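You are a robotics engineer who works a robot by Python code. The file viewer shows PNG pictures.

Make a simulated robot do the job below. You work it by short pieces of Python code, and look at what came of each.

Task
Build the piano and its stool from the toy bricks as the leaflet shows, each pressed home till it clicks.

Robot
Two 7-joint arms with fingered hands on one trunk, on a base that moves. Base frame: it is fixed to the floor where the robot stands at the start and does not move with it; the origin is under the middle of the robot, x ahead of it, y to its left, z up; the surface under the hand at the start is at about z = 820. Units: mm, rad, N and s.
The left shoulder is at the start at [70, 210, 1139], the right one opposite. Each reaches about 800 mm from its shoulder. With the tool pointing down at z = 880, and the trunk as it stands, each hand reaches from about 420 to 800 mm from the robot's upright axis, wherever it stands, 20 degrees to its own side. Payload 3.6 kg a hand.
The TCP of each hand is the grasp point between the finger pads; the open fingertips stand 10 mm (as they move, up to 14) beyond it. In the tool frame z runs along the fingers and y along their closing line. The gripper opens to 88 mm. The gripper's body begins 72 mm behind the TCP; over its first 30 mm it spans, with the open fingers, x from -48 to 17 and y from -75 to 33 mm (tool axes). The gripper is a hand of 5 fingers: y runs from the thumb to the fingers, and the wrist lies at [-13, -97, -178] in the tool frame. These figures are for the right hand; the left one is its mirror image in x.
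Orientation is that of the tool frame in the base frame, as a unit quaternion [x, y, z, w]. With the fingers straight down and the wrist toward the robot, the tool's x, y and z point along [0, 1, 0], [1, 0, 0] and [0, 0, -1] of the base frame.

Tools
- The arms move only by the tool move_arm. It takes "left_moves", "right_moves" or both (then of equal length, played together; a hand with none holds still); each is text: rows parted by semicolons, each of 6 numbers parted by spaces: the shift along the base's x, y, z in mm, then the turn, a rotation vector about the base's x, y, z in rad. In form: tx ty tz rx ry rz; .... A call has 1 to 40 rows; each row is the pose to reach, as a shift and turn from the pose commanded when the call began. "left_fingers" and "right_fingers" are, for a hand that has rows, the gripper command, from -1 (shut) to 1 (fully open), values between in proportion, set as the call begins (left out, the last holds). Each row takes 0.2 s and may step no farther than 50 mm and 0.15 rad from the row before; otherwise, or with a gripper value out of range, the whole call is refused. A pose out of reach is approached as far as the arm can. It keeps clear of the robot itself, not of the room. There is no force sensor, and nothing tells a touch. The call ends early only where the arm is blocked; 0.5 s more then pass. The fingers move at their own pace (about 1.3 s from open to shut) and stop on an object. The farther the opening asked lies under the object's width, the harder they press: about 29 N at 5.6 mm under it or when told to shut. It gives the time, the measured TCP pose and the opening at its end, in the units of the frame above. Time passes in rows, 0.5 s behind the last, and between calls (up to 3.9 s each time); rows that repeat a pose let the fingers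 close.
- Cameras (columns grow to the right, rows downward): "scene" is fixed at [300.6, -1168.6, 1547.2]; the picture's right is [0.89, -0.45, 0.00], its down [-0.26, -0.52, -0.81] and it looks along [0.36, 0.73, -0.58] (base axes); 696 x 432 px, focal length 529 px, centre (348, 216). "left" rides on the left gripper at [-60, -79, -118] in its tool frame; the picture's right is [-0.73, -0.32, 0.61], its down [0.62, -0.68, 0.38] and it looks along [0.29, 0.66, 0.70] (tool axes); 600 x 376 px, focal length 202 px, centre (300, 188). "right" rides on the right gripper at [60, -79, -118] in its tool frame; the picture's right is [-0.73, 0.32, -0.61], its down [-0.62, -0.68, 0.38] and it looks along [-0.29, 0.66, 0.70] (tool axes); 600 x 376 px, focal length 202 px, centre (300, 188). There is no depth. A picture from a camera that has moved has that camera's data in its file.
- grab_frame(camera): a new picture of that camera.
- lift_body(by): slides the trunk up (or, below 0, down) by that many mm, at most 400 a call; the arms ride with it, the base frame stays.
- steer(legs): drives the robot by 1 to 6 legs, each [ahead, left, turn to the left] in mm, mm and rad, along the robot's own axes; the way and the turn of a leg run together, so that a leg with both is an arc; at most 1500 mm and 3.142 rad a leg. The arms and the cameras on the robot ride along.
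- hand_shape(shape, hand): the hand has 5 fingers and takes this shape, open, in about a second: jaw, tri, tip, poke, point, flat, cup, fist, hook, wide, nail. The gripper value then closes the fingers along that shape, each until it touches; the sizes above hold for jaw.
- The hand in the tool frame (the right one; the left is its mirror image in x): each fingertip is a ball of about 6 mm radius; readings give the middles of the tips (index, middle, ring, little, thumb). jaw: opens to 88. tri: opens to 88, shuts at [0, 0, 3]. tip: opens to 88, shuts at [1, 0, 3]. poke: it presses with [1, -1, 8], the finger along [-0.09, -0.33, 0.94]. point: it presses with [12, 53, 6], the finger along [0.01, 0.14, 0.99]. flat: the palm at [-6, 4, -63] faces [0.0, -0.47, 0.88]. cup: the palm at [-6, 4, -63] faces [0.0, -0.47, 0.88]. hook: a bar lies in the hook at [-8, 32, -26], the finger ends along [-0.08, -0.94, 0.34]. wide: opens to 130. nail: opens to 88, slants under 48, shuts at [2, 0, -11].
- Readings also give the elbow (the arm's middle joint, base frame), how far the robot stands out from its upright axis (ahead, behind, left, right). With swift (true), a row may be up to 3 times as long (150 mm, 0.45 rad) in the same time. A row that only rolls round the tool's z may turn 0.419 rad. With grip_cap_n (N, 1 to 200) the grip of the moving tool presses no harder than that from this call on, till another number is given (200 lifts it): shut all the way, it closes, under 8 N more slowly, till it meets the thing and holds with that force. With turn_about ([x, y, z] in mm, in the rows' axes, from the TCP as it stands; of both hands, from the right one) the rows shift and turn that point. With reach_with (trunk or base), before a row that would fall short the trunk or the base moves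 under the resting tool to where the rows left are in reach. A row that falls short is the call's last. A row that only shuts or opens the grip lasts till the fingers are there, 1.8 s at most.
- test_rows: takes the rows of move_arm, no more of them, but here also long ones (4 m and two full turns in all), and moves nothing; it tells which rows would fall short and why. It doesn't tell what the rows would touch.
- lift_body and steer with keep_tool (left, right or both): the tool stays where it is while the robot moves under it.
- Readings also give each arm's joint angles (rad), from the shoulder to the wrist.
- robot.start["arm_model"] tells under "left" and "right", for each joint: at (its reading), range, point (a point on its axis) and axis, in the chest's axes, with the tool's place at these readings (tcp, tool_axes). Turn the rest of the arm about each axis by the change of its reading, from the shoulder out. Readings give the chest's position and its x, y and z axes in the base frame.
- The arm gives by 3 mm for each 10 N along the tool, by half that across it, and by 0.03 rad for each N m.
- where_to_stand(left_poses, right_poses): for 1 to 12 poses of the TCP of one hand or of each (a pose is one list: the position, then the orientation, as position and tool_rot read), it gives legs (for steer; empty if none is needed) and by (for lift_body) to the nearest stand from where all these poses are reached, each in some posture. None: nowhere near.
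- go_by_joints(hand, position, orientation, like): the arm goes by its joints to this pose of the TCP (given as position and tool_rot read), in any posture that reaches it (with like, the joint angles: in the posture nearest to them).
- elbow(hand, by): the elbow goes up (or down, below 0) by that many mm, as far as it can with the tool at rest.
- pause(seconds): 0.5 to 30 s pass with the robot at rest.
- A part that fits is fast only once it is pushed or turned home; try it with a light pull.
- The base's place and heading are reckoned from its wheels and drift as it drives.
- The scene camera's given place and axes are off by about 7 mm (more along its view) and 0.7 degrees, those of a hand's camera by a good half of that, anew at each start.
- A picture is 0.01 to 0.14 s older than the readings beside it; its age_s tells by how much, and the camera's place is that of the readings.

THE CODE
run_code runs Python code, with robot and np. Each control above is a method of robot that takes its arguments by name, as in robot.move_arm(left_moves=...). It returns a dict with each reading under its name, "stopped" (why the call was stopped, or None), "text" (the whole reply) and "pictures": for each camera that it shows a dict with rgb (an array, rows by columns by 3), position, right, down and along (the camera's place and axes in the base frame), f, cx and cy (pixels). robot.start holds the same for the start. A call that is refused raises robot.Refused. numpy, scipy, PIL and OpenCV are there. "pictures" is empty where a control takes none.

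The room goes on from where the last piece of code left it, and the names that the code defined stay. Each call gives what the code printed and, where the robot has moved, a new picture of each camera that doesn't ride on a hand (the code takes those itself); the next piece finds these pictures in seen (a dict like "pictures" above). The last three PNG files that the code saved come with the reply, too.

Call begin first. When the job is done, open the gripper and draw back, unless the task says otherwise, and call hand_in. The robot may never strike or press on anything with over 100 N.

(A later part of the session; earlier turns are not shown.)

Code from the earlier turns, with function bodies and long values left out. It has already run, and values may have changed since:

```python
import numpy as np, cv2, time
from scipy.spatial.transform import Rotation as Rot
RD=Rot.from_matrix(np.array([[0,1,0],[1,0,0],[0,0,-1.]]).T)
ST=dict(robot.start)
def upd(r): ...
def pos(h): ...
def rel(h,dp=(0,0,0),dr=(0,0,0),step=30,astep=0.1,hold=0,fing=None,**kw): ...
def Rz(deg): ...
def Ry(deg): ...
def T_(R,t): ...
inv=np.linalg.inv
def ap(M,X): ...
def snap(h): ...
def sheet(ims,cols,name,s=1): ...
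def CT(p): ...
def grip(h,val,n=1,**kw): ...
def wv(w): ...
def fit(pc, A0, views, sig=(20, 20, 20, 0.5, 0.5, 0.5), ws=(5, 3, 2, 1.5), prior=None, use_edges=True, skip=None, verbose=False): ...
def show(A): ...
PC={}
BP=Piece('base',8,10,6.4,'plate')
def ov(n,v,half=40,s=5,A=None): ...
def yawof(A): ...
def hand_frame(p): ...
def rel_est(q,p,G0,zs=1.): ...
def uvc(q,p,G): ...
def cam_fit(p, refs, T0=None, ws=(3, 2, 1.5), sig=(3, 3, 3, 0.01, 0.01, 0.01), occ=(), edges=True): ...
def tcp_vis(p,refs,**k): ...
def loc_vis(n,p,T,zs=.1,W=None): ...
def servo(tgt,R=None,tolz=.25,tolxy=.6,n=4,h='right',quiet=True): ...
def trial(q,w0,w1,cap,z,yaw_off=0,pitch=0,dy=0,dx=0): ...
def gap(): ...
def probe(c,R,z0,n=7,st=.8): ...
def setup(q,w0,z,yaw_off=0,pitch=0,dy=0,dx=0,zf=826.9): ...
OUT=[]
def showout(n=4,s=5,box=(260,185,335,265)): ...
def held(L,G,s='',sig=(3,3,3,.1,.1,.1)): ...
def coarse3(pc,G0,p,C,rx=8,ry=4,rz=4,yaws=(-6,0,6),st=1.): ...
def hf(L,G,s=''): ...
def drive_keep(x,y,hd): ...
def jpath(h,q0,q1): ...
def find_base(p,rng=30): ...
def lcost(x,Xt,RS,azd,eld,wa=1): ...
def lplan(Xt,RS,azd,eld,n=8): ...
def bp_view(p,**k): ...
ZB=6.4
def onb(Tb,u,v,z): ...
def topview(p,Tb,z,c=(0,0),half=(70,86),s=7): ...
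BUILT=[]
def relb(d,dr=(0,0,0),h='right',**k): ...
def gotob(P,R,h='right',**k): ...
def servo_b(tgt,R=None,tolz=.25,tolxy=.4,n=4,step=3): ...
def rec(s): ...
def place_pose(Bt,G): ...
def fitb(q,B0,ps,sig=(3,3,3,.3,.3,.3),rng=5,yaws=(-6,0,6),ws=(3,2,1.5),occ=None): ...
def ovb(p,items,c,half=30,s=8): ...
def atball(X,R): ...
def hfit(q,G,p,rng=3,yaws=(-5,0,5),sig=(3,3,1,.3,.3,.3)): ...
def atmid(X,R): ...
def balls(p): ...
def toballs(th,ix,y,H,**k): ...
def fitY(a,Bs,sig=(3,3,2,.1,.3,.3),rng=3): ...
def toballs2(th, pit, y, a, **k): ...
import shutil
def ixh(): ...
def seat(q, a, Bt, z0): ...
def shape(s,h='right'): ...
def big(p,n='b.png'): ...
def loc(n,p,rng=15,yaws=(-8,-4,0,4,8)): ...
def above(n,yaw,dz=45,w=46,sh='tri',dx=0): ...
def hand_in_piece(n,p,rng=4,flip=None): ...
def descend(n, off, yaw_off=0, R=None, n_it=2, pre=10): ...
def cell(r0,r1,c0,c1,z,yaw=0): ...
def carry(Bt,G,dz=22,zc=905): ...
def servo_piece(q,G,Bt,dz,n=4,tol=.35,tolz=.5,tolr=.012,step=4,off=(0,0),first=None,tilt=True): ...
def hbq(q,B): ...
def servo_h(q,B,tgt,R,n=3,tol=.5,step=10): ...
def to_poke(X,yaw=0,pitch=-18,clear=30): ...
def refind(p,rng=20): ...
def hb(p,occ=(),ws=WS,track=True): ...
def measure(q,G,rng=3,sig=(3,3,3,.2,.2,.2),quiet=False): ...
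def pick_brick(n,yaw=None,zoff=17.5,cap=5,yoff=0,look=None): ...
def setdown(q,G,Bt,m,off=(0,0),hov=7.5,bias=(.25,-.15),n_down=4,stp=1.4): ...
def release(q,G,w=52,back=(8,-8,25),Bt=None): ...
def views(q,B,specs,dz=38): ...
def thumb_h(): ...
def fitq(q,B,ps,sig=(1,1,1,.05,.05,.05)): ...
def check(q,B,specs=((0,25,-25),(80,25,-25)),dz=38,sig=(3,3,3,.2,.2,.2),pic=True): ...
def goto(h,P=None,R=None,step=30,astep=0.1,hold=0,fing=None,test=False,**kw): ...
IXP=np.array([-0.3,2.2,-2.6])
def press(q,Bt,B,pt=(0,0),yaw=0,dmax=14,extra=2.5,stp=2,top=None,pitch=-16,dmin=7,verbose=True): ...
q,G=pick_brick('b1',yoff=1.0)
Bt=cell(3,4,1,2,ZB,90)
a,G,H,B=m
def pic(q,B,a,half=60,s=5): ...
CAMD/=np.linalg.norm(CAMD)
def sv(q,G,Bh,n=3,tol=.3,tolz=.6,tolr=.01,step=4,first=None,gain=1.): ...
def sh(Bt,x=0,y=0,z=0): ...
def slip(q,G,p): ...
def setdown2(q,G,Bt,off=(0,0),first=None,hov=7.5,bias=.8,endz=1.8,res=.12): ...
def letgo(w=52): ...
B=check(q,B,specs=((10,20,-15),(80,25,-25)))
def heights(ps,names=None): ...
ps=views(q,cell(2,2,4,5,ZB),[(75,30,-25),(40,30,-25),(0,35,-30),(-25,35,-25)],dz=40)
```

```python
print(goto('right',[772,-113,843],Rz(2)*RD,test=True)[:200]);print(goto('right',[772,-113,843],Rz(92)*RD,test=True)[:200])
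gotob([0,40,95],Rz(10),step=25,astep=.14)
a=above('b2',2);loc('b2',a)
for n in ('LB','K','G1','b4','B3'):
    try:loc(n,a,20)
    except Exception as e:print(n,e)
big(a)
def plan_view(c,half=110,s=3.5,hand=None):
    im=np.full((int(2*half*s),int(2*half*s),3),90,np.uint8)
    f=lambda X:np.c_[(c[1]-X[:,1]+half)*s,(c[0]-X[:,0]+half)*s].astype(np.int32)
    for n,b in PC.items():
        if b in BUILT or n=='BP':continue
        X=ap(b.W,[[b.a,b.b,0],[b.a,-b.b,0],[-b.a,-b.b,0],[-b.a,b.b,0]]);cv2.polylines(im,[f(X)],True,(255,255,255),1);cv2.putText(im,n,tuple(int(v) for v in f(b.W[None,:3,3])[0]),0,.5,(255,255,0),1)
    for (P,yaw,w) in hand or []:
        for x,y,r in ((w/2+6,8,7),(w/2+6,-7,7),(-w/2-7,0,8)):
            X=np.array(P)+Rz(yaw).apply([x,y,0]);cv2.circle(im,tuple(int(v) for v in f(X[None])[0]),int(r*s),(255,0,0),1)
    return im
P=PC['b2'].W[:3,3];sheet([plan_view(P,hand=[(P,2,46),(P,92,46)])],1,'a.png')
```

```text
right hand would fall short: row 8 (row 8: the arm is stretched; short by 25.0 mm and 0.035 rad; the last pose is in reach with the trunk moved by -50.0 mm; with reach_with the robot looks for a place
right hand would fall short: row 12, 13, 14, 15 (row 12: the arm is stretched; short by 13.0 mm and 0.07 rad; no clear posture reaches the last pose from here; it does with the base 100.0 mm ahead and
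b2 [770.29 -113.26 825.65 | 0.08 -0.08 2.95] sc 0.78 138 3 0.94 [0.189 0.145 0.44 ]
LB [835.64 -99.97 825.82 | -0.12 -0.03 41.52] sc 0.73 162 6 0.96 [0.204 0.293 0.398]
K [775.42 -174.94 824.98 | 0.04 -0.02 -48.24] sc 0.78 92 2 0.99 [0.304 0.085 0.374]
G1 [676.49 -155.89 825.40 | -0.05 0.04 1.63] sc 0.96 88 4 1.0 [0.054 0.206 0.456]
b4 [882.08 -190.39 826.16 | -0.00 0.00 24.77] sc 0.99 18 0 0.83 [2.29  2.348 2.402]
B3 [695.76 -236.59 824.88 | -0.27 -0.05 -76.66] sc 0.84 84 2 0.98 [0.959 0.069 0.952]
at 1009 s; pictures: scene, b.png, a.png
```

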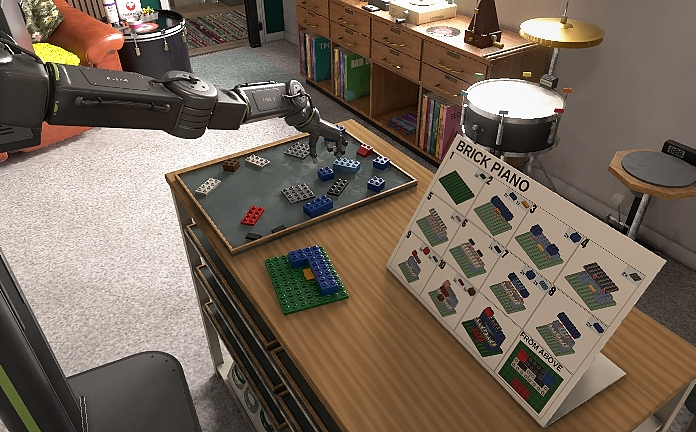

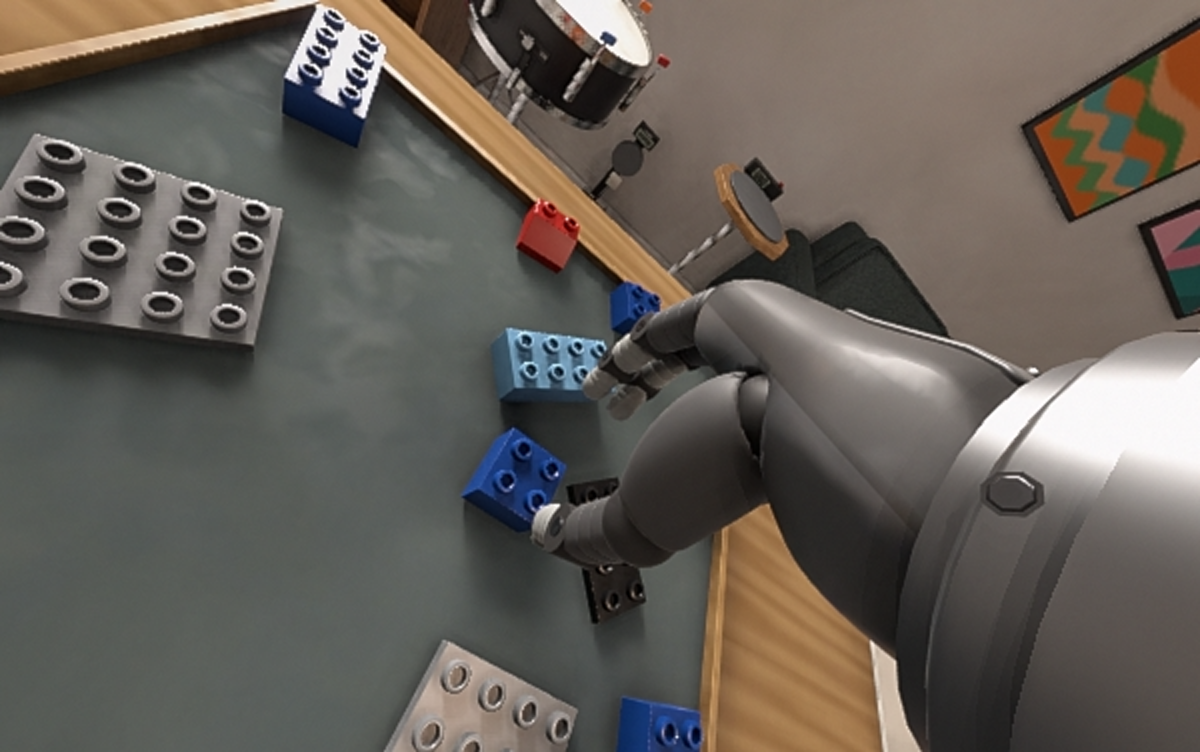

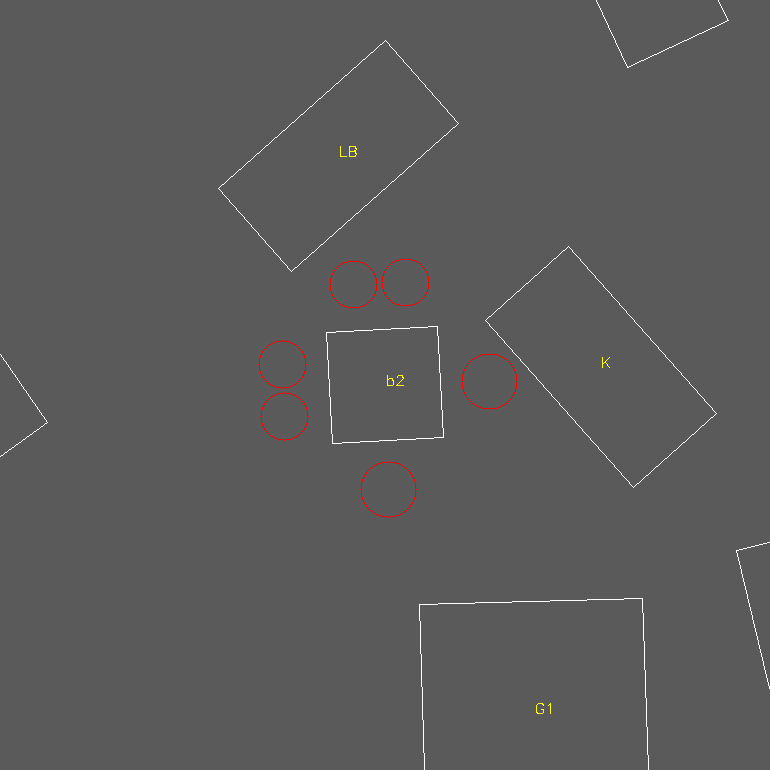

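```python
PC['b4'].W=T_(Rz(25),[865,-213,826])
r=upd(robot.lift_body(by=-70,keep_tool='right'));print(ST['chest position'],pos('right'),r['stopped'])
print(goto('right',[770,-113,843],Rz(3)*RD,test=True)[:200])
q,G=pick_brick('b2',yoff=1.0,look=True);print(ST['right_joint angles'])
```

```text
[93.1, -135.4, 1209.9] [ 771.3 -114.6  890.8] None
every row is in reach
right fingertips at the last pose, as now bent (base frame): [[799.0, -104.0, 838.0], [800.0, -118.0, 839.0], [766.0, -134.0, 888.0], [765.0, -144.0, 894.0], [741.0, -115.0, 839.
b2 [769.50 -112.53 826.34 | 0.02 -0.08 2.74] sc 0.84 140 4 0.93 [0.181 0.141 0.414]
b2 [769.19 -113.58 826.51 | 0.09 -0.05 2.68] sc 0.78 111 4 0.86 [0.21  0.143 0.33 ]
b2 [770.11 -113.82 824.90 | 0.05 0.01 2.91] sc 0.83 99 3 0.87 [0.261 0.156 0.369]
b2 [769.93 -112.42 826.12 | 0.04 -0.02 2.94] sc 0.80 104 3 0.85 [0.264 0.156 0.393]
hand in piece [-0.10 0.79 16.40 | 0.09 -0.14 0.06]
shut 1015.8 20.7 20.5 [-3.40 -0.47 -15.04 | 1.33 0.75 2.76] 2 0.94 [ 14.2  16.1 -19.3] [2.8 3.3 2.8]
up8 1016.7 20.3 20.5 [-2.97 -0.52 -15.80 | 2.18 0.68 2.74] 2 0.94 [ 14.2  16.1 -19.3] [2.8 3.3 2.8]
[1.201, -0.042, -1.485, 0.705, 0.724, -0.899, 0.948]
at 1017 s; pictures: scene, a.png
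```

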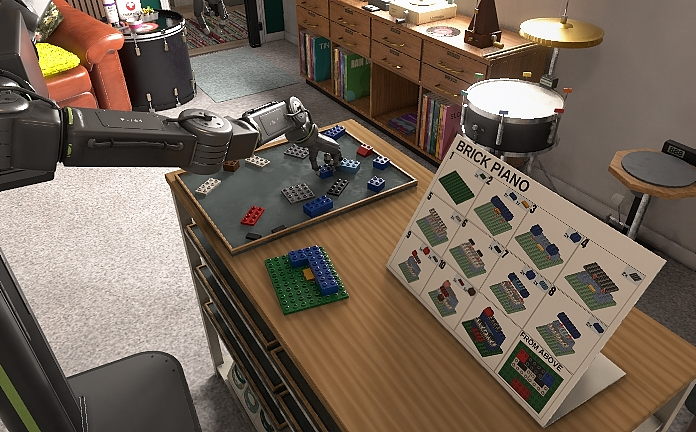

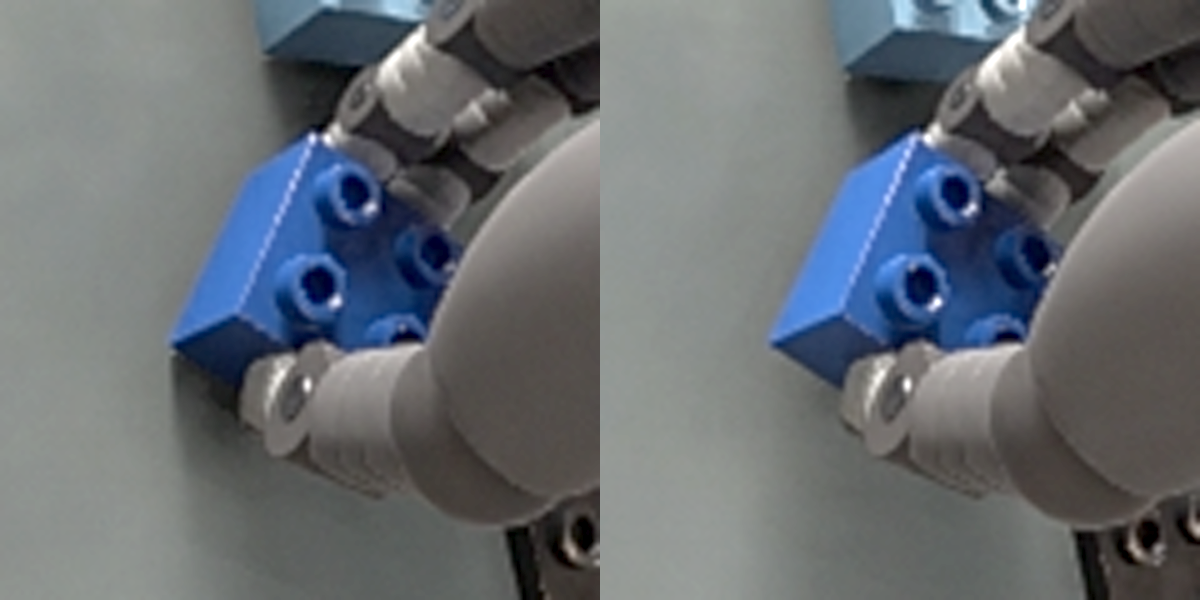

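```python
rel('right',[0,0,20],step=10)
upd(robot.lift_body(by=70));print(pos('right'))
Bt=cell(3,4,7,8,ZB,90)
P,R=place_pose(Bt,G);print(gotob(P+[0,0,30],R,test=True)[:200])
carry(sh(Bt,-6),G,dz=30)
m=measure(q,G);a,G,H,B=m;print(ST['right_joint angles'])
sheet([pic(q,B,a)],1,'a.png')
```

```text
[ 769.4 -111.1  939.2]
every row is in reach
right fingertips at the last pose, as now bent (base frame): [[565.0, -462.0, 869.0], [579.0, -462.0, 870.0], [588.0, -485.0, 927.0], [596.0, -487.0, 931.0], [567.0, -496.0, 869.
t 1024.9 gap 20.9 G [-4.08 -0.79 -18.87 | 0.64 2.86 2.92] 2 0.99  B [-6.12 -49.08 33.19 | -1.41 2.39 89.94] 39 0.96 [ 575.8 -431.3  818.1   -6. ]
[0.937, 1.093, -1.407, 1.311, 2.143, -0.946, -1.602]
at 1025 s; pictures: scene, a.png
```

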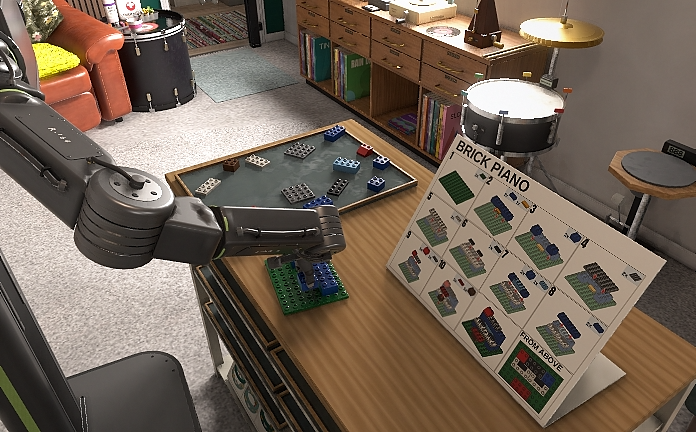

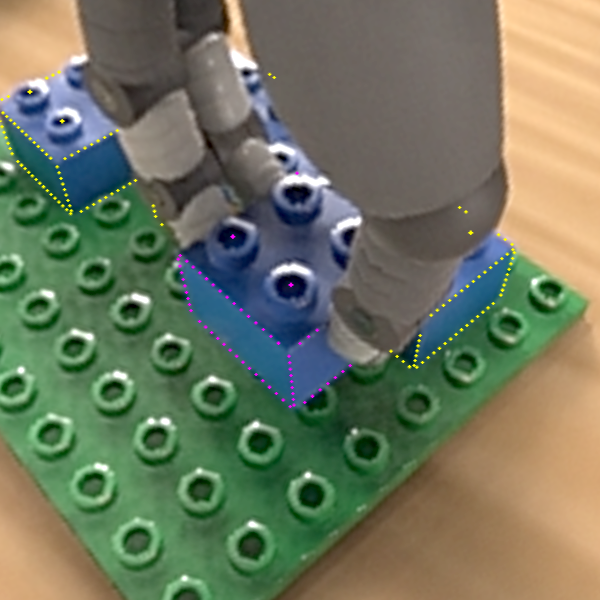

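```python
p,B=setdown2(q,G,Bt,off=(-2,0),first=a)
letgo(50);OUT.clear()
B=check(q,sh(Bt,z=3.5),specs=((90,20,-20),(10,20,-20)))
def aligned(B,Bt,tol=.45):
    D=inv(Bt)@B;return np.hypot(D[0,3],D[1,3])<tol and abs(yawof(D))<1.2 and D[2,3]<4.4
if aligned(B,Bt):
    B=press(q,Bt,B,yaw=10,dmax=11,dmin=9,stp=2);OUT.clear()
    q.B=Bt.copy();BUILT.append(q)
    ps=views(q,cell(2,2,5,6,ZB),[(10,35,-30),(45,30,-25),(80,30,-25)],dz=40);heights(ps)
```

```text
sv 2 [-1.35 -48.27 14.76 | -0.34 0.17 89.95] [ 576.5 -430.4  818.    -6. ]
  slip [0.12 0.13 0.06 | -0.12 0.11 0.13] 2
  sv 4 [-0.62 -47.68 12.22 | 0.15 0.07 90.17] [ 576.4 -431.3  818.2   -6. ]
  down [-0.04 -48.48 11.73 | 0.17 0.08 90.17] slip [-0.1  0.2 -0.1] [ 576.3 -430.9  819.2   -5.9]
  down [0.00 -47.78 10.37 | -0.02 0.03 90.43] slip [-0.1  0.1 -0.1] [ 574.7 -430.8  817.6   -6.2]
  down [0.44 -47.72 9.60 | 0.13 0.03 90.48] slip [0.2 0.1 0.3] [ 575.6 -430.8  817.8   -6.3]
  down [0.38 -47.66 8.91 | 0.03 0.01 90.46] slip [ 0.2 -0.1  0.3] [ 576.4 -431.4  820.    -6.3]
  down [0.41 -47.67 8.79 | 0.00 0.01 90.47] slip [ 0.3 -0.1  0.4] [ 576.4 -431.4  819.9   -6.3]
  down [0.47 -47.48 8.40 | 0.02 0.04 90.49] slip [ 0.4 -0.2  0.4] [ 576.1 -431.2  818.6   -6.3]
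check [0.03 -48.08 9.67 | 0.67 0.38 89.57] 8 287 0.88 [ 575.7 -431.2  817.9   -6.3]
cmd 6.0 give 0.3 ball [ -0.3 -47.9  36.9] [-0.04 -48.16 9.99 | 0.35 0.65 90.07] 1 0.95 
cmd 8.0 give 2.2 ball [ -0.3 -47.8  36.8] [-0.03 -48.17 9.83 | 0.59 0.72 90.03] 1 0.93 
cmd 10.0 give 3.8 ball [  1.1 -47.8  35. ] [-0.04 -48.20 9.32 | 1.39 2.17 90.26] 1 0.95 
cmd 12.0 give 5.1 ball [  0.9 -47.2  34.4] [-0.11 -48.16 9.34 | 0.61 4.04 90.11] 1 0.9 
cmd 14.0 give 5.7 ball [  0.8 -46.4  33.5] [-0.11 -48.21 7.81 | -0.06 4.62 90.19] 1 0.9 
cmd 16.0 give 6.9 ball [ -0.4 -49.   32.9] [-0.03 -48.21 6.45 | 0.09 0.98 90.15] 2 0.91 
cmd 18.0 give 8.8 ball [ -0.8 -49.   31.4] [-0.07 -48.23 6.36 | 0.32 0.84 90.18] 2 0.89 
cmd 20.0 give 10.7 ball [ -0.4 -49.   31.3] [-0.06 -48.23 6.58 | -0.17 0.92 90.23] 2 0.9 
tip off neutral [-7.9 -0.1  0. ]
plate moved [-8.6  0.7  2.6 -0.9]
B1 [-0.04 0.01 -0.06 | 0.01 0.07 0.05] corners [-0.07 -0.08 -0.03 -0.04] 24 0.98 [0.12 0.17 0.22]
B2 [-0.03 0.02 -0.06 | -0.01 0.07 0.02] corners [-0.08 -0.07 -0.04 -0.03] 24 1.0 [0.12 0.19 0.22]
b1 [0.03 0.01 -0.16 | 0.15 0.16 0.03] corners [-0.17 -0.25 -0.08 -0.16] 12 1.0 [0.19 0.24 0.27]
b2 [-0.02 -0.01 0.28 | 0.04 0.16 0.17] corners [0.25 0.23 0.34 0.31] 12 0.96 [0.18 0.25 0.25]
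at 1061 s; pictures: scene, a.png
```

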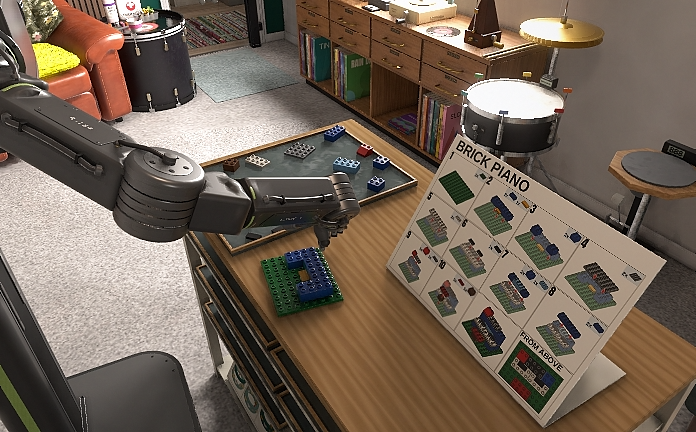

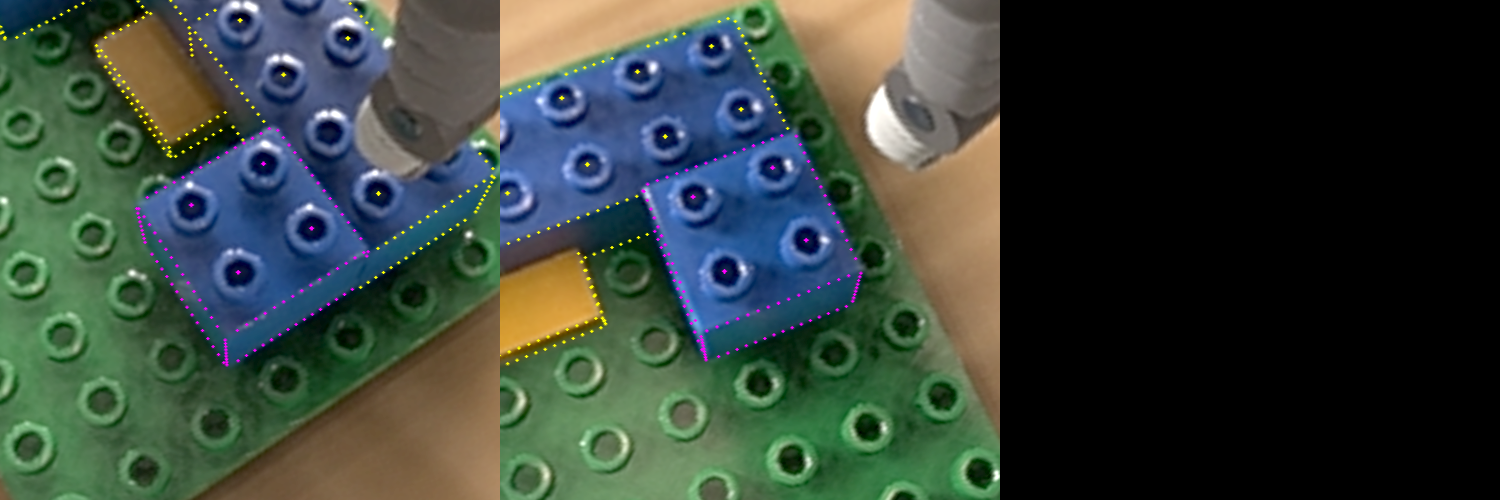

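```python
def press(q,Bt,B,pt=(0,0),yaw=0,dmax=14,extra=2.5,stp=2,top=None,pitch=-16,dmin=7,verbose=True,cb=None):
    top=q.h if top is None else top
    X=ap(B,[pt[0],pt[1],top]);X[:2]=.5*(X[:2]+ap(Bt,[pt[0],pt[1],top])[:2])
    pocket=(top==q.h and q.kind!='tile');X[2]+=6.1+(6 if pocket else 3)
    R=Rz(yaw)*Ry(pitch)
    if ST['right_shape']!='poke':to_poke(X,yaw,pitch)
    else: gotob(X-R.apply(IXP)+[0,0,12],R,step=20,astep=.14)
    p,H=servo_h(q,B,X-R.apply(IXP),R);z0=H[2,3];cmd=0;home=None;b0=p['bw']
    d0=(4 if pocket else 1);relb([0,0,-d0],step=2.5);cmd=d0;df=0
    for i in range(16):
        s_=min(stp,max(.8,dmax-df+.2));r=relb([0,0,-s_],step=stp);cmd+=s_
        p,H=hbq(q,B);c=[seat(q,p,Bt,z) for z in ([B[2,3],Bt[2,3]] if B[2,3]>Bt[2,3]+.8 else [B[2,3]])]
        B,inf=max(c,key=lambda t:t[1]['inl']+.03*t[1]['ns']);df=cmd-(z0-H[2,3])
        if verbose:print('cmd %.1f give %.1f ball'%(cmd,df),balls(p)[0].round(1),show(B),inf['ns'],inf['inl'],r['stopped'] or '')
        if home is None and B[2,3]<Bt[2,3]+.35:home=df
        if cb is not None and cb(p):break
        if df>dmax or r['stopped'] or (home is not None and df>max(home+extra,dmin)):break
    OUT.append(p);dfm=df;log_=[]
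    for i in range(12):
        e=balls(p)[0]-ap(H,IXP);e[2]=0;e=np.clip(e*(.6 if df<6 else 0),-1.5,1.5);u=2.5 if df>4 else 1.8
        relb(e+[0,0,u],step=1.25);cmd-=u;p,H=hbq(q,B);df=cmd-(z0-H[2,3]);log_.append((round(df,1),round((balls(p)[0]-ap(H,IXP))[0],1),round(p['bw'][0]-b0[0],1)))
        if balls(p)[0][2]>B[2,3]+top+6.1+1.5:break
    relb([0,0,14],step=4,hold=1);p,H=hbq(q,B);print('max give %.1f'%dfm,show(B),'plate moved',(p['bw']-b0).round(1))
    if verbose:print([tuple(float(v) for v in x) for x in log_])
    return B
BUILT.remove(q);B=press(q,Bt,Bt,yaw=10,dmax=13,dmin=13,stp=2.5);OUT.clear();BUILT.append(q)
ps=views(q,cell(3,3,6,7,ZB),[(0,35,-30),(30,35,-30),(60,30,-25),(90,30,-25)],dz=40);heights(ps)
```

```text
cmd 6.5 give 0.3 ball [  0.7 -48.4  32.7] [-0.02 -48.22 6.46 | 0.06 0.86 90.08] 1 0.95 
cmd 9.0 give 2.7 ball [  1.8 -48.2  32.6] [-0.05 -48.21 6.63 | 0.09 0.88 90.11] 1 0.87 
cmd 11.5 give 4.3 ball [  0.4 -48.1  31.2] [-0.07 -48.21 6.65 | -0.03 0.96 90.11] 1 0.94 
cmd 14.0 give 6.8 ball [  0.5 -48.7  31.3] [-0.08 -48.27 6.63 | 0.27 1.09 90.19] 2 0.93 
cmd 16.5 give 9.5 ball [  0.8 -48.1  31.2] [-0.10 -48.23 6.83 | -0.31 1.01 90.24] 1 0.9 
cmd 19.0 give 11.6 ball [ -0.3 -48.5  31.8] [-0.08 -48.28 6.61 | 0.40 1.02 90.20] 2 0.95 
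cmd 20.6 give 13.1 ball [  0.6 -48.4  31.8] [-0.09 -48.22 6.66 | 0.26 0.98 90.19] 1 0.92 
max give 13.1 [-0.09 -48.22 6.66 | 0.26 0.98 90.19] plate moved [2.3 0.3 0.7 0.7]
[(10.6, 0.5, 1.0), (9.1, 1.3, 0.8), (6.6, 0.2, 0.0), (3.4, -0.2, -0.2), (2.0, 0.5, -0.2), (0.5, 0.5, 1.3), (-0.9, 2.3, 1.6), (-1.1, 0.7, 2.8)]
B1 [-0.04 -0.01 0.07 | 0.02 -0.07 0.03] corners [0.1  0.08 0.06 0.05] 30 0.98 [0.11 0.14 0.21]
B2 [0.01 0.01 -0.06 | -0.01 -0.07 0.06] corners [-0.05 -0.03 -0.09 -0.07] 32 1.0 [0.1  0.17 0.21]
b1 [0.01 0.01 0.15 | 0.06 -0.06 0.01] corners [0.18 0.15 0.15 0.12] 16 1.0 [0.15 0.23 0.24]
b2 [-0.00 0.01 -0.02 | 0.09 0.12 0.06] corners [-0.03 -0.08  0.04 -0.01] 16 0.97 [0.14 0.24 0.24]
at 1084 s; pictures: scene
```

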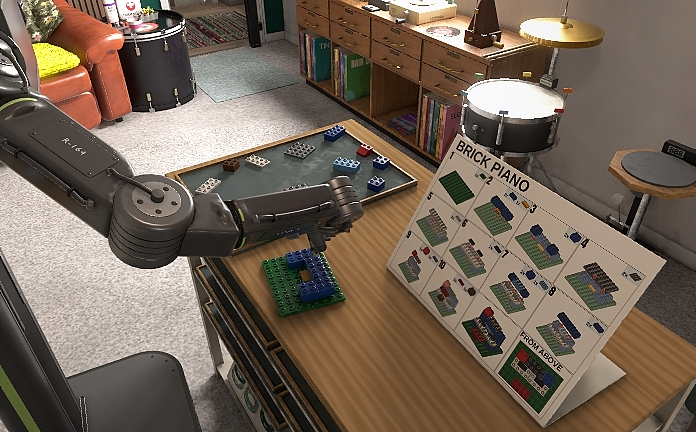

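```python
gotob([0,60,95],Rz(20),step=25,astep=.14)
a=above('G1',1.6,dz=40,w=25,sh='nail');loc('G1',a);print(ST['right_fingertips'],ST['right_grip_width'],gap())
q=PC['G1']
a,Hp=descend('G1',[0,-2.2,10],n_it=1,pre=6)
print(ST['right_fingertips'])
sheet([ov('G1',a,55,7)],1,'a.png')
```

```text
G1 [675.13 -154.62 827.32 | -0.09 -0.05 1.53] sc 0.92 208 13 0.9 [0.096 0.064 0.19 ]
[[0.7, 19.3, -10.8], [-8.1, -3.4, -39.5], [-21.3, -5.8, -46.0], [-31.2, -6.2, -51.5], [0.6, -19.3, -11.1]] 25.2 25.6
G1 [675.13 -154.62 827.30 | -0.08 -0.05 1.53] sc 0.82 206 13 0.9 [0.097 0.065 0.191]
G1 [675.12 -154.90 826.18 | -0.15 -0.11 1.48] sc 0.76 160 9 0.79 [0.124 0.072 0.2  ]
G1 [675.96 -152.56 827.20 | -0.10 -0.13 1.70] sc 0.70 156 9 0.8 [0.129 0.07  0.207]
hand in piece [-0.23 -3.04 11.50 | 0.21 0.21 -0.13]
[[0.7, 19.3, -10.8], [-8.1, -3.4, -39.5], [-21.3, -5.8, -46.0], [-31.2, -6.2, -51.5], [0.6, -19.3, -11.1]]
at 1093 s; pictures: scene, a.png
```

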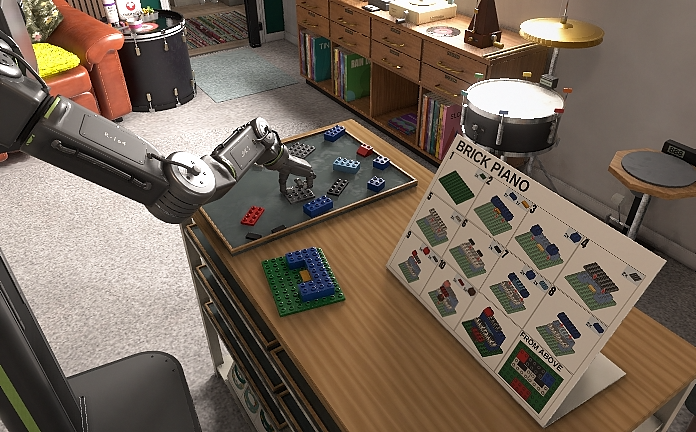

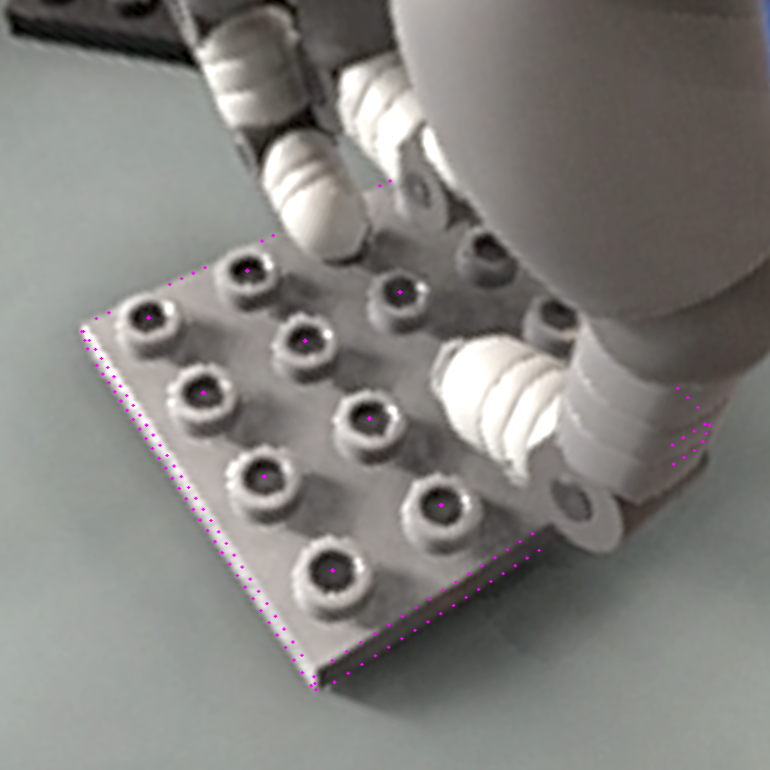

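```python
def hip(q,Hp,p=None,sig=(3,3,3,.01,.01,.1)):
    # hand in piece, by studs
    p=snap('right') if p is None else p;C=inv(CT(p))@hand_frame(p)
    G,inf=fit(q,inv(Hp),[(p,C,[])],sig=sig,ws=(4,3,2),use_edges=(q.kind=='tile'));return p,inv(G),inf
def servo_p(q,Hp,off,R=Rz(0),n=4,tol=.4,tolz=.3,step=3):
    for i in range(n+1):
        p,Hp,inf=hip(q,Hp);d=np.array(off,float)-Hp[:3,3];dr=(R*Rot.from_matrix(Hp[:3,:3]).inv()).as_rotvec()
        print('   ',show(Hp),inf['ns'],inf['inl'])
        if (np.hypot(d[0],d[1])<tol and abs(d[2])<tolz) or i==n:break
        Rw=(hand_frame(p)@inv(Hp))[:3,:3];k=1 if np.linalg.norm(d)>1.5 else .8
        rel('right',Rw@d*k,Rw@dr if np.linalg.norm(dr)>.008 else (0,0,0),step=step,hold=1);Hp=Hp.copy();Hp[:3,3]+=d*k
    return p,Hp
a,Hp=servo_p(q,Hp,[0,-1.8,7],n=2)
a,Hp=servo_p(q,Hp,[0,-1.8,4.9],n=3)
OUT.clear();OUT.append(a)
def st(s=''):
    t=np.array(ST['right_fingertips']);print(s,'t',ST['clock'],'w',ST['right_grip_width'],'gap',gap(),t[0],t[4])
grip('right',wv(14),2,grip_cap_n=3);st('close');a,Hp,inf=hip(q,Hp,sig=(3,3,3,.1,.1,.1));print(show(inv(Hp)),inf['ns']);OUT.append(a)
rel('right',[0,0,0.01],hold=3);st('wait');a,Hp,inf=hip(q,Hp,sig=(3,3,3,.1,.1,.1));print(show(inv(Hp)),inf['ns']);OUT.append(a)
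showout(3,5,(235,175,335,275))
```

```text
[0.00 -3.24 11.19 | 0.19 0.21 -0.02] 9 1.0
    [0.75 -1.64 7.39 | 0.22 0.15 0.10] 9 0.94
    [0.09 -2.03 6.29 | 0.12 -0.03 0.08] 9 0.94
    [0.15 -2.07 6.21 | 0.09 -0.10 0.08] 9 0.94
    [-0.20 -1.76 5.95 | 0.32 -0.02 0.03] 9 0.94
    [-0.44 -1.81 5.68 | 0.36 -0.07 0.13] 9 0.94
    [-0.41 -1.84 5.66 | 0.49 0.08 0.10] 9 0.94
close t 1097.0 w 13.2 gap 10.9 [  2.8  10.5 -10.7] [  1.9 -13.4 -12. ]
[-2.19 2.16 -2.45 | -0.35 0.86 -0.07] 5
wait t 1098.2 w 12.3 gap 10.9 [  3.2  10.5 -11.2] [  1.9 -13.4 -12. ]
[-2.38 2.39 -2.40 | -0.14 0.82 -0.29] 5
at 1098 s; pictures: scene, a.png
```

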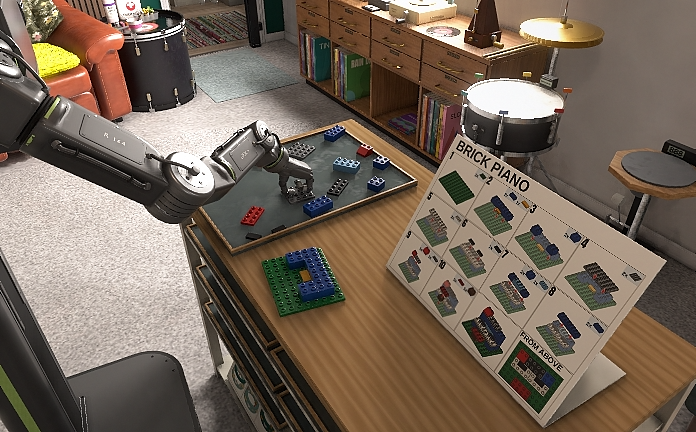

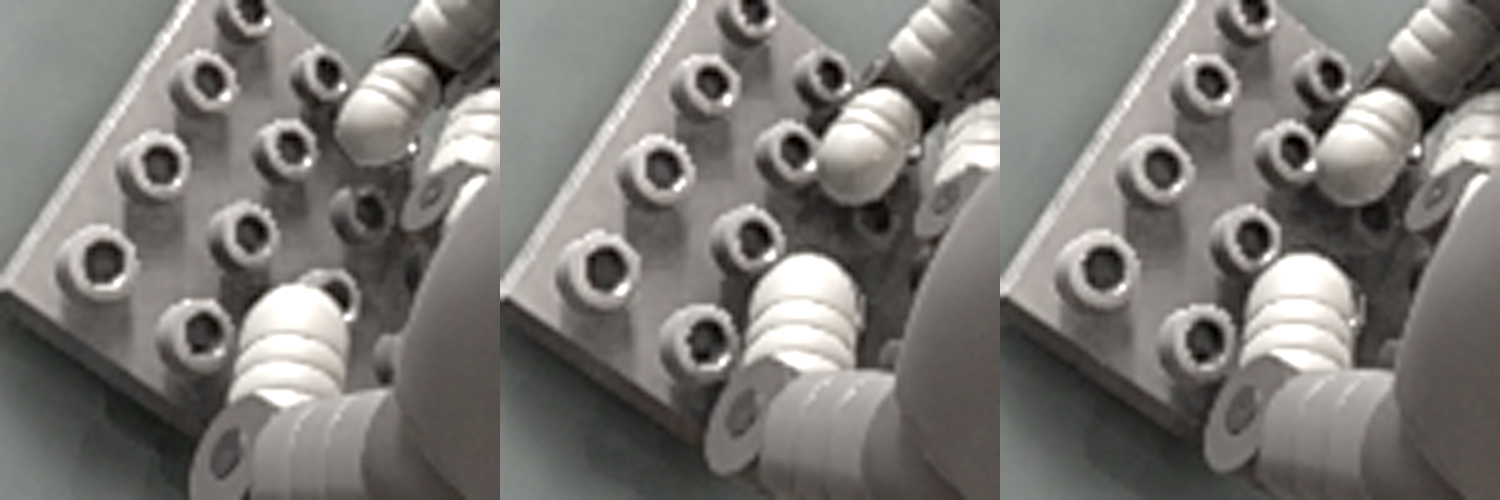

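```python
for dz in (2,3):
    rel('right',[0,0,dz],step=1,hold=1);st('up');a,Hp,inf=hip(q,Hp,sig=(3,3,3,.1,.1,.1));print(show(inv(Hp)),inf['ns'],pos('right'));OUT.append(a)
showout(3,5,(235,175,335,275))
```

```text
up t 1099.4 w 13.0 gap 13.2 [  4.1  12.9 -10.4] [  2.3 -13.3 -11.8]
[0.77 2.26 -5.21 | -0.43 0.22 -2.16] 7 [ 675.1 -155.9  832.6]
up t 1100.4 w 13.9 gap 13.0 [  1.8  13.  -10. ] [  1.9 -13.  -11.5]
[2.20 1.40 -8.83 | -0.18 -0.03 -1.82] 9 [ 674.2 -154.9  837.7]
at 1100 s; pictures: scene, a.png
```

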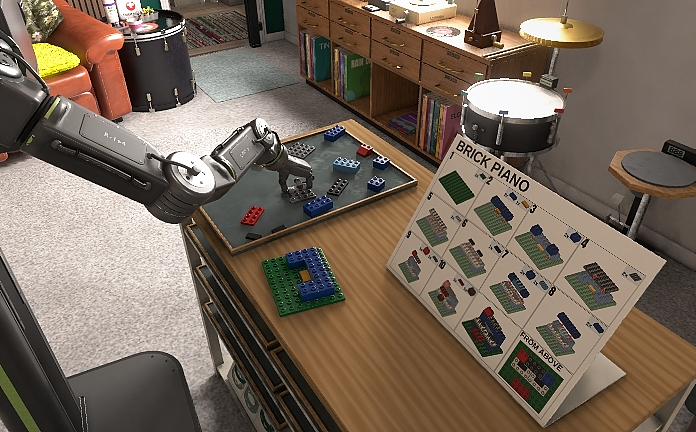

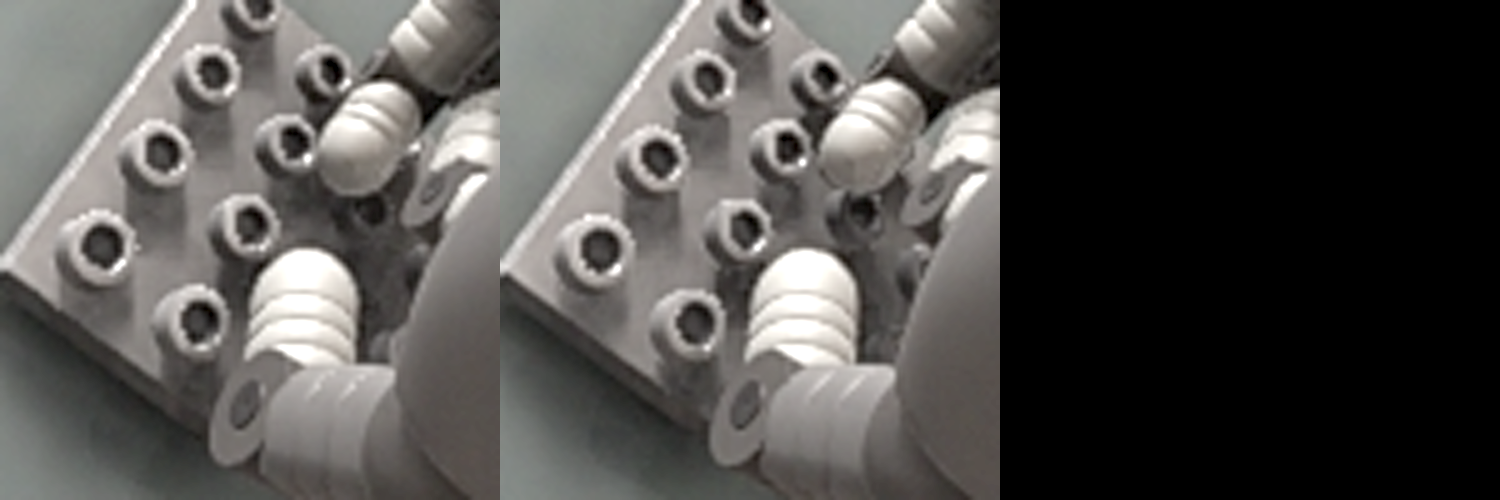

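```python
rel('right',[0,0,12],step=6);grip('right',wv(33),2)
a,Hp,inf=hip(q,Hp@T_(Rz(0),[0,0,12]));A=hand_frame(a)@inv(Hp);q.W=T_(Rz(yawof(A)),A[:3,3]);print(show(q.W))
R45=Rz(45);off=lambda z,R=R45,y=-2.0:R.apply([0,y,0])+[0,0,z]
goto('right',ap(q.W,off(16)),Rz(yawof(q.W))*R45*RD,astep=.14,hold=1)
a=snap('right');Hp=inv(q.W)@hand_frame(a)
a,Hp=servo_p(q,Hp,off(9),R45,n=2)
a,Hp=servo_p(q,Hp,off(6),R45,n=1)
a,Hp=servo_p(q,Hp,off(4.9),R45,n=2)
OUT.append(a);st('open')
showout(3,7,(235,175,335,275))
```

```text
[677.45 -154.75 827.48 | 0.00 0.00 -0.26]
    [1.48 -1.14 17.70 | -0.46 0.22 45.07] 10 1.0
    [1.09 -1.08 9.45 | 0.22 0.00 45.13] 8 1.0
    [1.56 -0.82 8.73 | 0.25 0.03 45.09] 8 1.0
    [1.57 -0.81 8.71 | 0.27 -0.01 45.11] 8 1.0
    [1.66 -0.80 5.69 | 0.06 0.03 45.23] 7 1.0
    [1.66 -0.81 5.74 | -0.05 0.04 45.22] 7 1.0
    [1.95 -1.65 5.35 | -0.08 0.02 45.08] 7 1.0
    [2.02 -1.76 5.08 | 0.16 0.00 45.09] 7 1.0
open t 1107.8 w 33.0 gap 32.1 [ 1.2 22.7 -9.9] [  1.  -22.4 -12. ]
at 1108 s; pictures: scene
```

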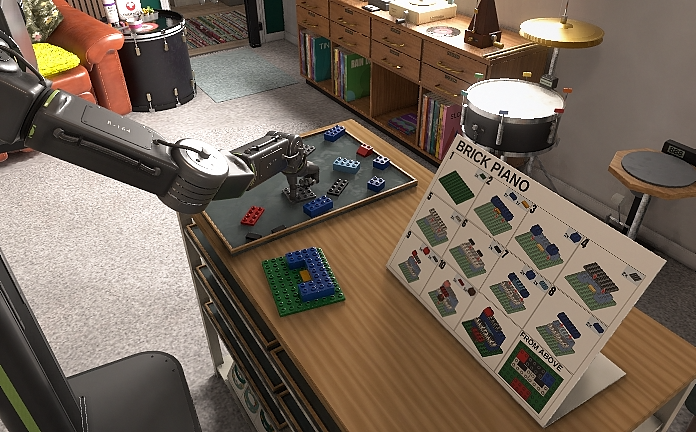

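```python
OUT.append(a)
grip('right',wv(20),2,grip_cap_n=3);st('close');a,Hp,inf=hip(q,Hp,sig=(3,3,3,.1,.1,.1));print(show(Hp),inf['ns']);OUT.append(a)
for dz in (2,3):
    rel('right',[0,0,dz],step=1,hold=1);st('up');a,Hp,inf=hip(q,Hp,sig=(3,3,3,.1,.1,.1));print(show(Hp),inf['ns'],pos('right'));OUT.append(a)
showout(2,5,(225,165,345,285))
```

```text
close t 1108.9 w 25.7 gap 26.0 [  1.1  17.9 -10.2] [  1.  -21.1 -11.2]
[3.39 -0.98 5.30 | 0.38 -0.14 44.70] 8
up t 1109.7 w 24.8 gap 26.5 [  1.5  19.1 -10. ] [  1.3 -20.4 -10.8]
[3.01 -1.20 5.80 | 0.64 -0.89 45.05] 8 [ 679.  -156.2  833.2]
up t 1110.6 w 24.6 gap 26.5 [  1.5  19.1 -10. ] [  1.3 -20.4 -10.8]
[2.87 -1.29 5.91 | 0.69 -1.22 45.11] 8 [ 677.6 -156.   837.4]
at 1111 s; pictures: scene, a.png
```

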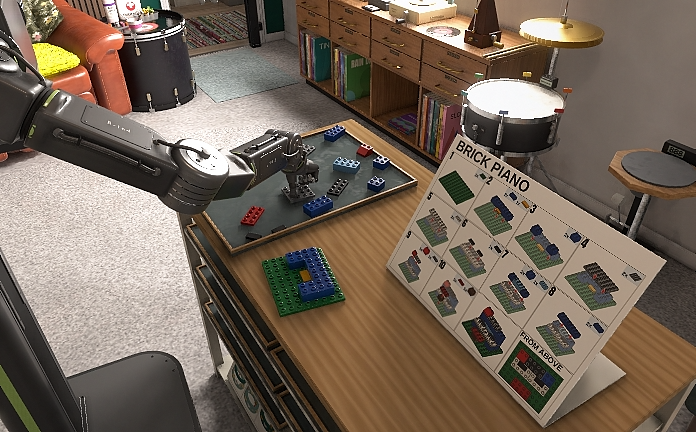

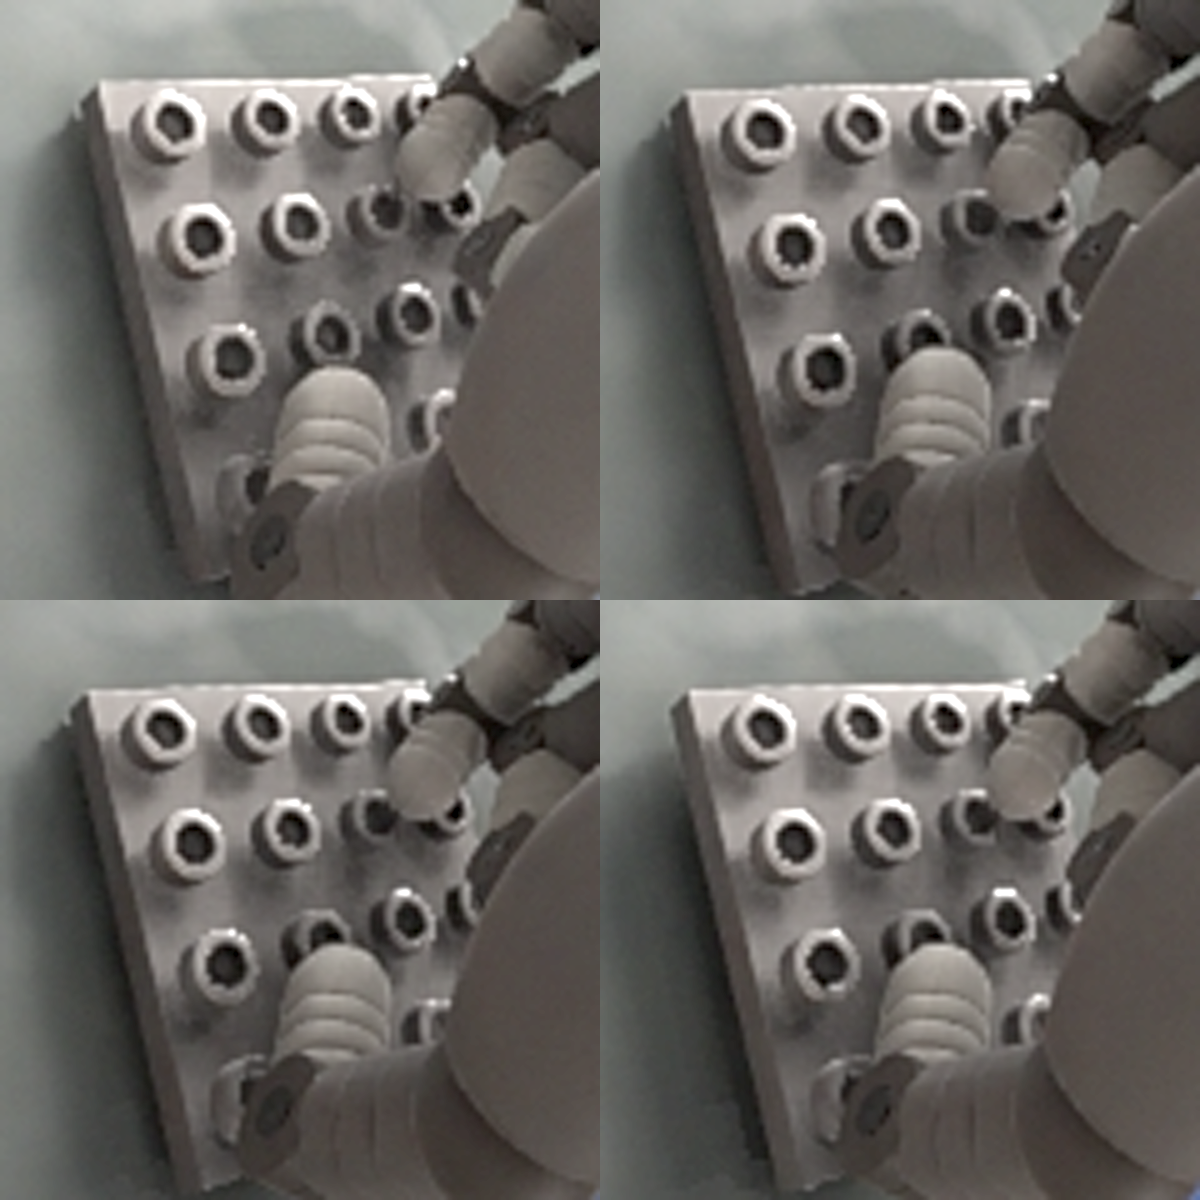

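```python
for i in range(3):
    rel('right',[0,0,1],step=1,hold=8);st('hold');a,Hp,inf=hip(q,Hp,sig=(3,3,3,.1,.1,.1));print(show(Hp),inf['ns'],pos('right'))
```

```text
hold t 1112.4 w 24.6 gap 26.5 [  1.5  19.1 -10. ] [  1.3 -20.4 -10.8]
[2.92 -1.27 5.86 | 0.69 -1.29 45.11] 8 [ 678.9 -155.5  837.1]
hold t 1114.3 w 24.6 gap 26.5 [  1.5  19.1 -10. ] [  1.3 -20.4 -10.8]
[2.90 -1.28 5.88 | 0.70 -1.30 45.11] 8 [ 676.7 -156.1  839. ]
hold t 1116.2 w 25.4 gap 25.5 [ 2.7 18.1 -9.5] [  1.3 -20.4 -10.8]
[3.24 -1.02 5.46 | -0.05 -0.62 43.13] 7 [ 676.9 -155.3  839.7]
at 1116 s; pictures: scene
```

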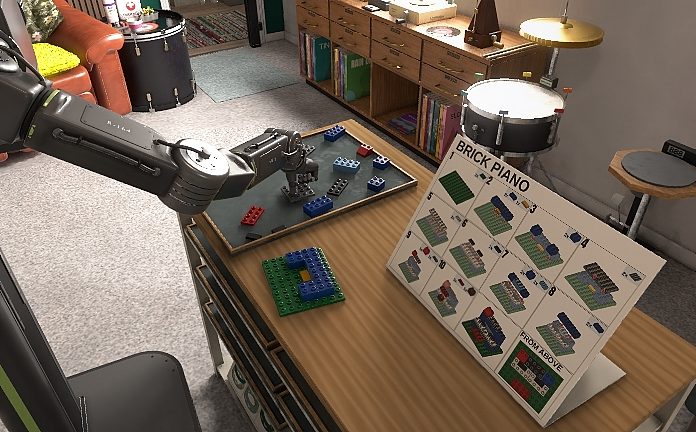

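```python
for i in range(4):
    rel('right',[0,0,-.01],step=1,hold=8);st('hold');a,Hp,inf=hip(q,Hp,sig=(3,3,3,.1,.1,.1));print(show(Hp),inf['ns'],pos('right'))
```

```text
hold t 1118.1 w 25.4 gap 25.5 [ 2.7 18.1 -9.5] [  1.3 -20.4 -10.8]
[3.29 -1.00 5.39 | -0.06 -0.66 43.12] 7 [ 676.9 -155.3  839.7]
hold t 1120.0 w 25.3 gap 25.4 [ 2.7 18.1 -9.5] [  1.7 -20.3 -10.8]
[3.79 -1.18 5.47 | -0.16 -0.77 45.20] 7 [ 676.9 -155.3  839.7]
hold t 1121.9 w 25.3 gap 25.4 [ 2.7 18.1 -9.5] [  1.7 -20.3 -10.8]
[3.78 -1.19 5.48 | -0.16 -0.75 45.20] 7 [ 676.9 -155.3  839.7]
hold t 1123.8 w 25.3 gap 25.4 [ 2.7 18.1 -9.5] [  1.7 -20.3 -10.8]
[3.78 -1.18 5.46 | -0.11 -0.74 45.22] 7 [ 676.9 -155.4  839.7]
at 1124 s; pictures: scene
```

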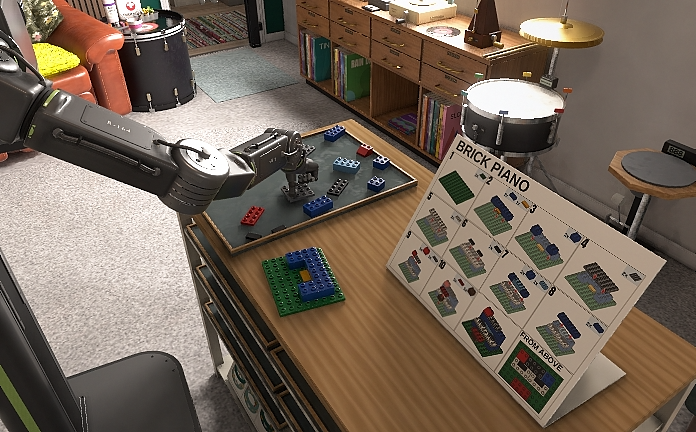

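```python
G=inv(Hp)
Z1=ZB+19.2
Bt=cell(1,4,1,4,Z1,0)
def carry2(Bt,G,dz=14,zc=872,step=18,via=None):
    P,R=place_pose(sh(Bt,z=dz),G);Pw=ap(BP.W,P);zc=max(zc,Pw[2]);Rw=Rot.from_matrix(BP.W[:3,:3])*R*RD
    goto('right',np.r_[pos('right')[:2],zc],step=8)
    if via is not None:goto('right',np.r_[via,zc],step=step)
    goto('right',np.r_[Pw[:2],zc],Rw,step=step,astep=.08)
    goto('right',Pw,step=8,hold=1)
def measure2(q,G,sig=(2,2,2,.1,.1,.1),ws=(4,3,2)):
    p=snap('right');C=inv(CT(p))@hand_frame(p)
    G,inf=fit(q,G,[(p,C,[])],sig=sig,ws=ws,use_edges=(q.kind=='tile'));H=hb(p,occ=[(q,C@G)]);B=H@G
    print('t %.1f gap %.1f G'%(ST['clock'],gap()),show(G),inf['ns'],inf['inl'],' B',show(B),p['inf']['ns'],p['inf']['inl'],p['bw'].round(1));return p,G,H,B
carry2(Bt,G,dz=16)
a,G,H,B=measure2(q,G)
sheet([pic(q,B,a,70,5)],1,'a.png')
```

```text
t 1130.2 gap 25.9 G [-1.62 3.24 -5.99 | -2.73 0.45 -41.77] 8 1.0  B [15.80 34.78 40.70 | -2.54 -0.28 3.47] 32 0.94 [ 568.7 -432.8  819.1   -6.6]
at 1130 s; pictures: scene, a.png
```

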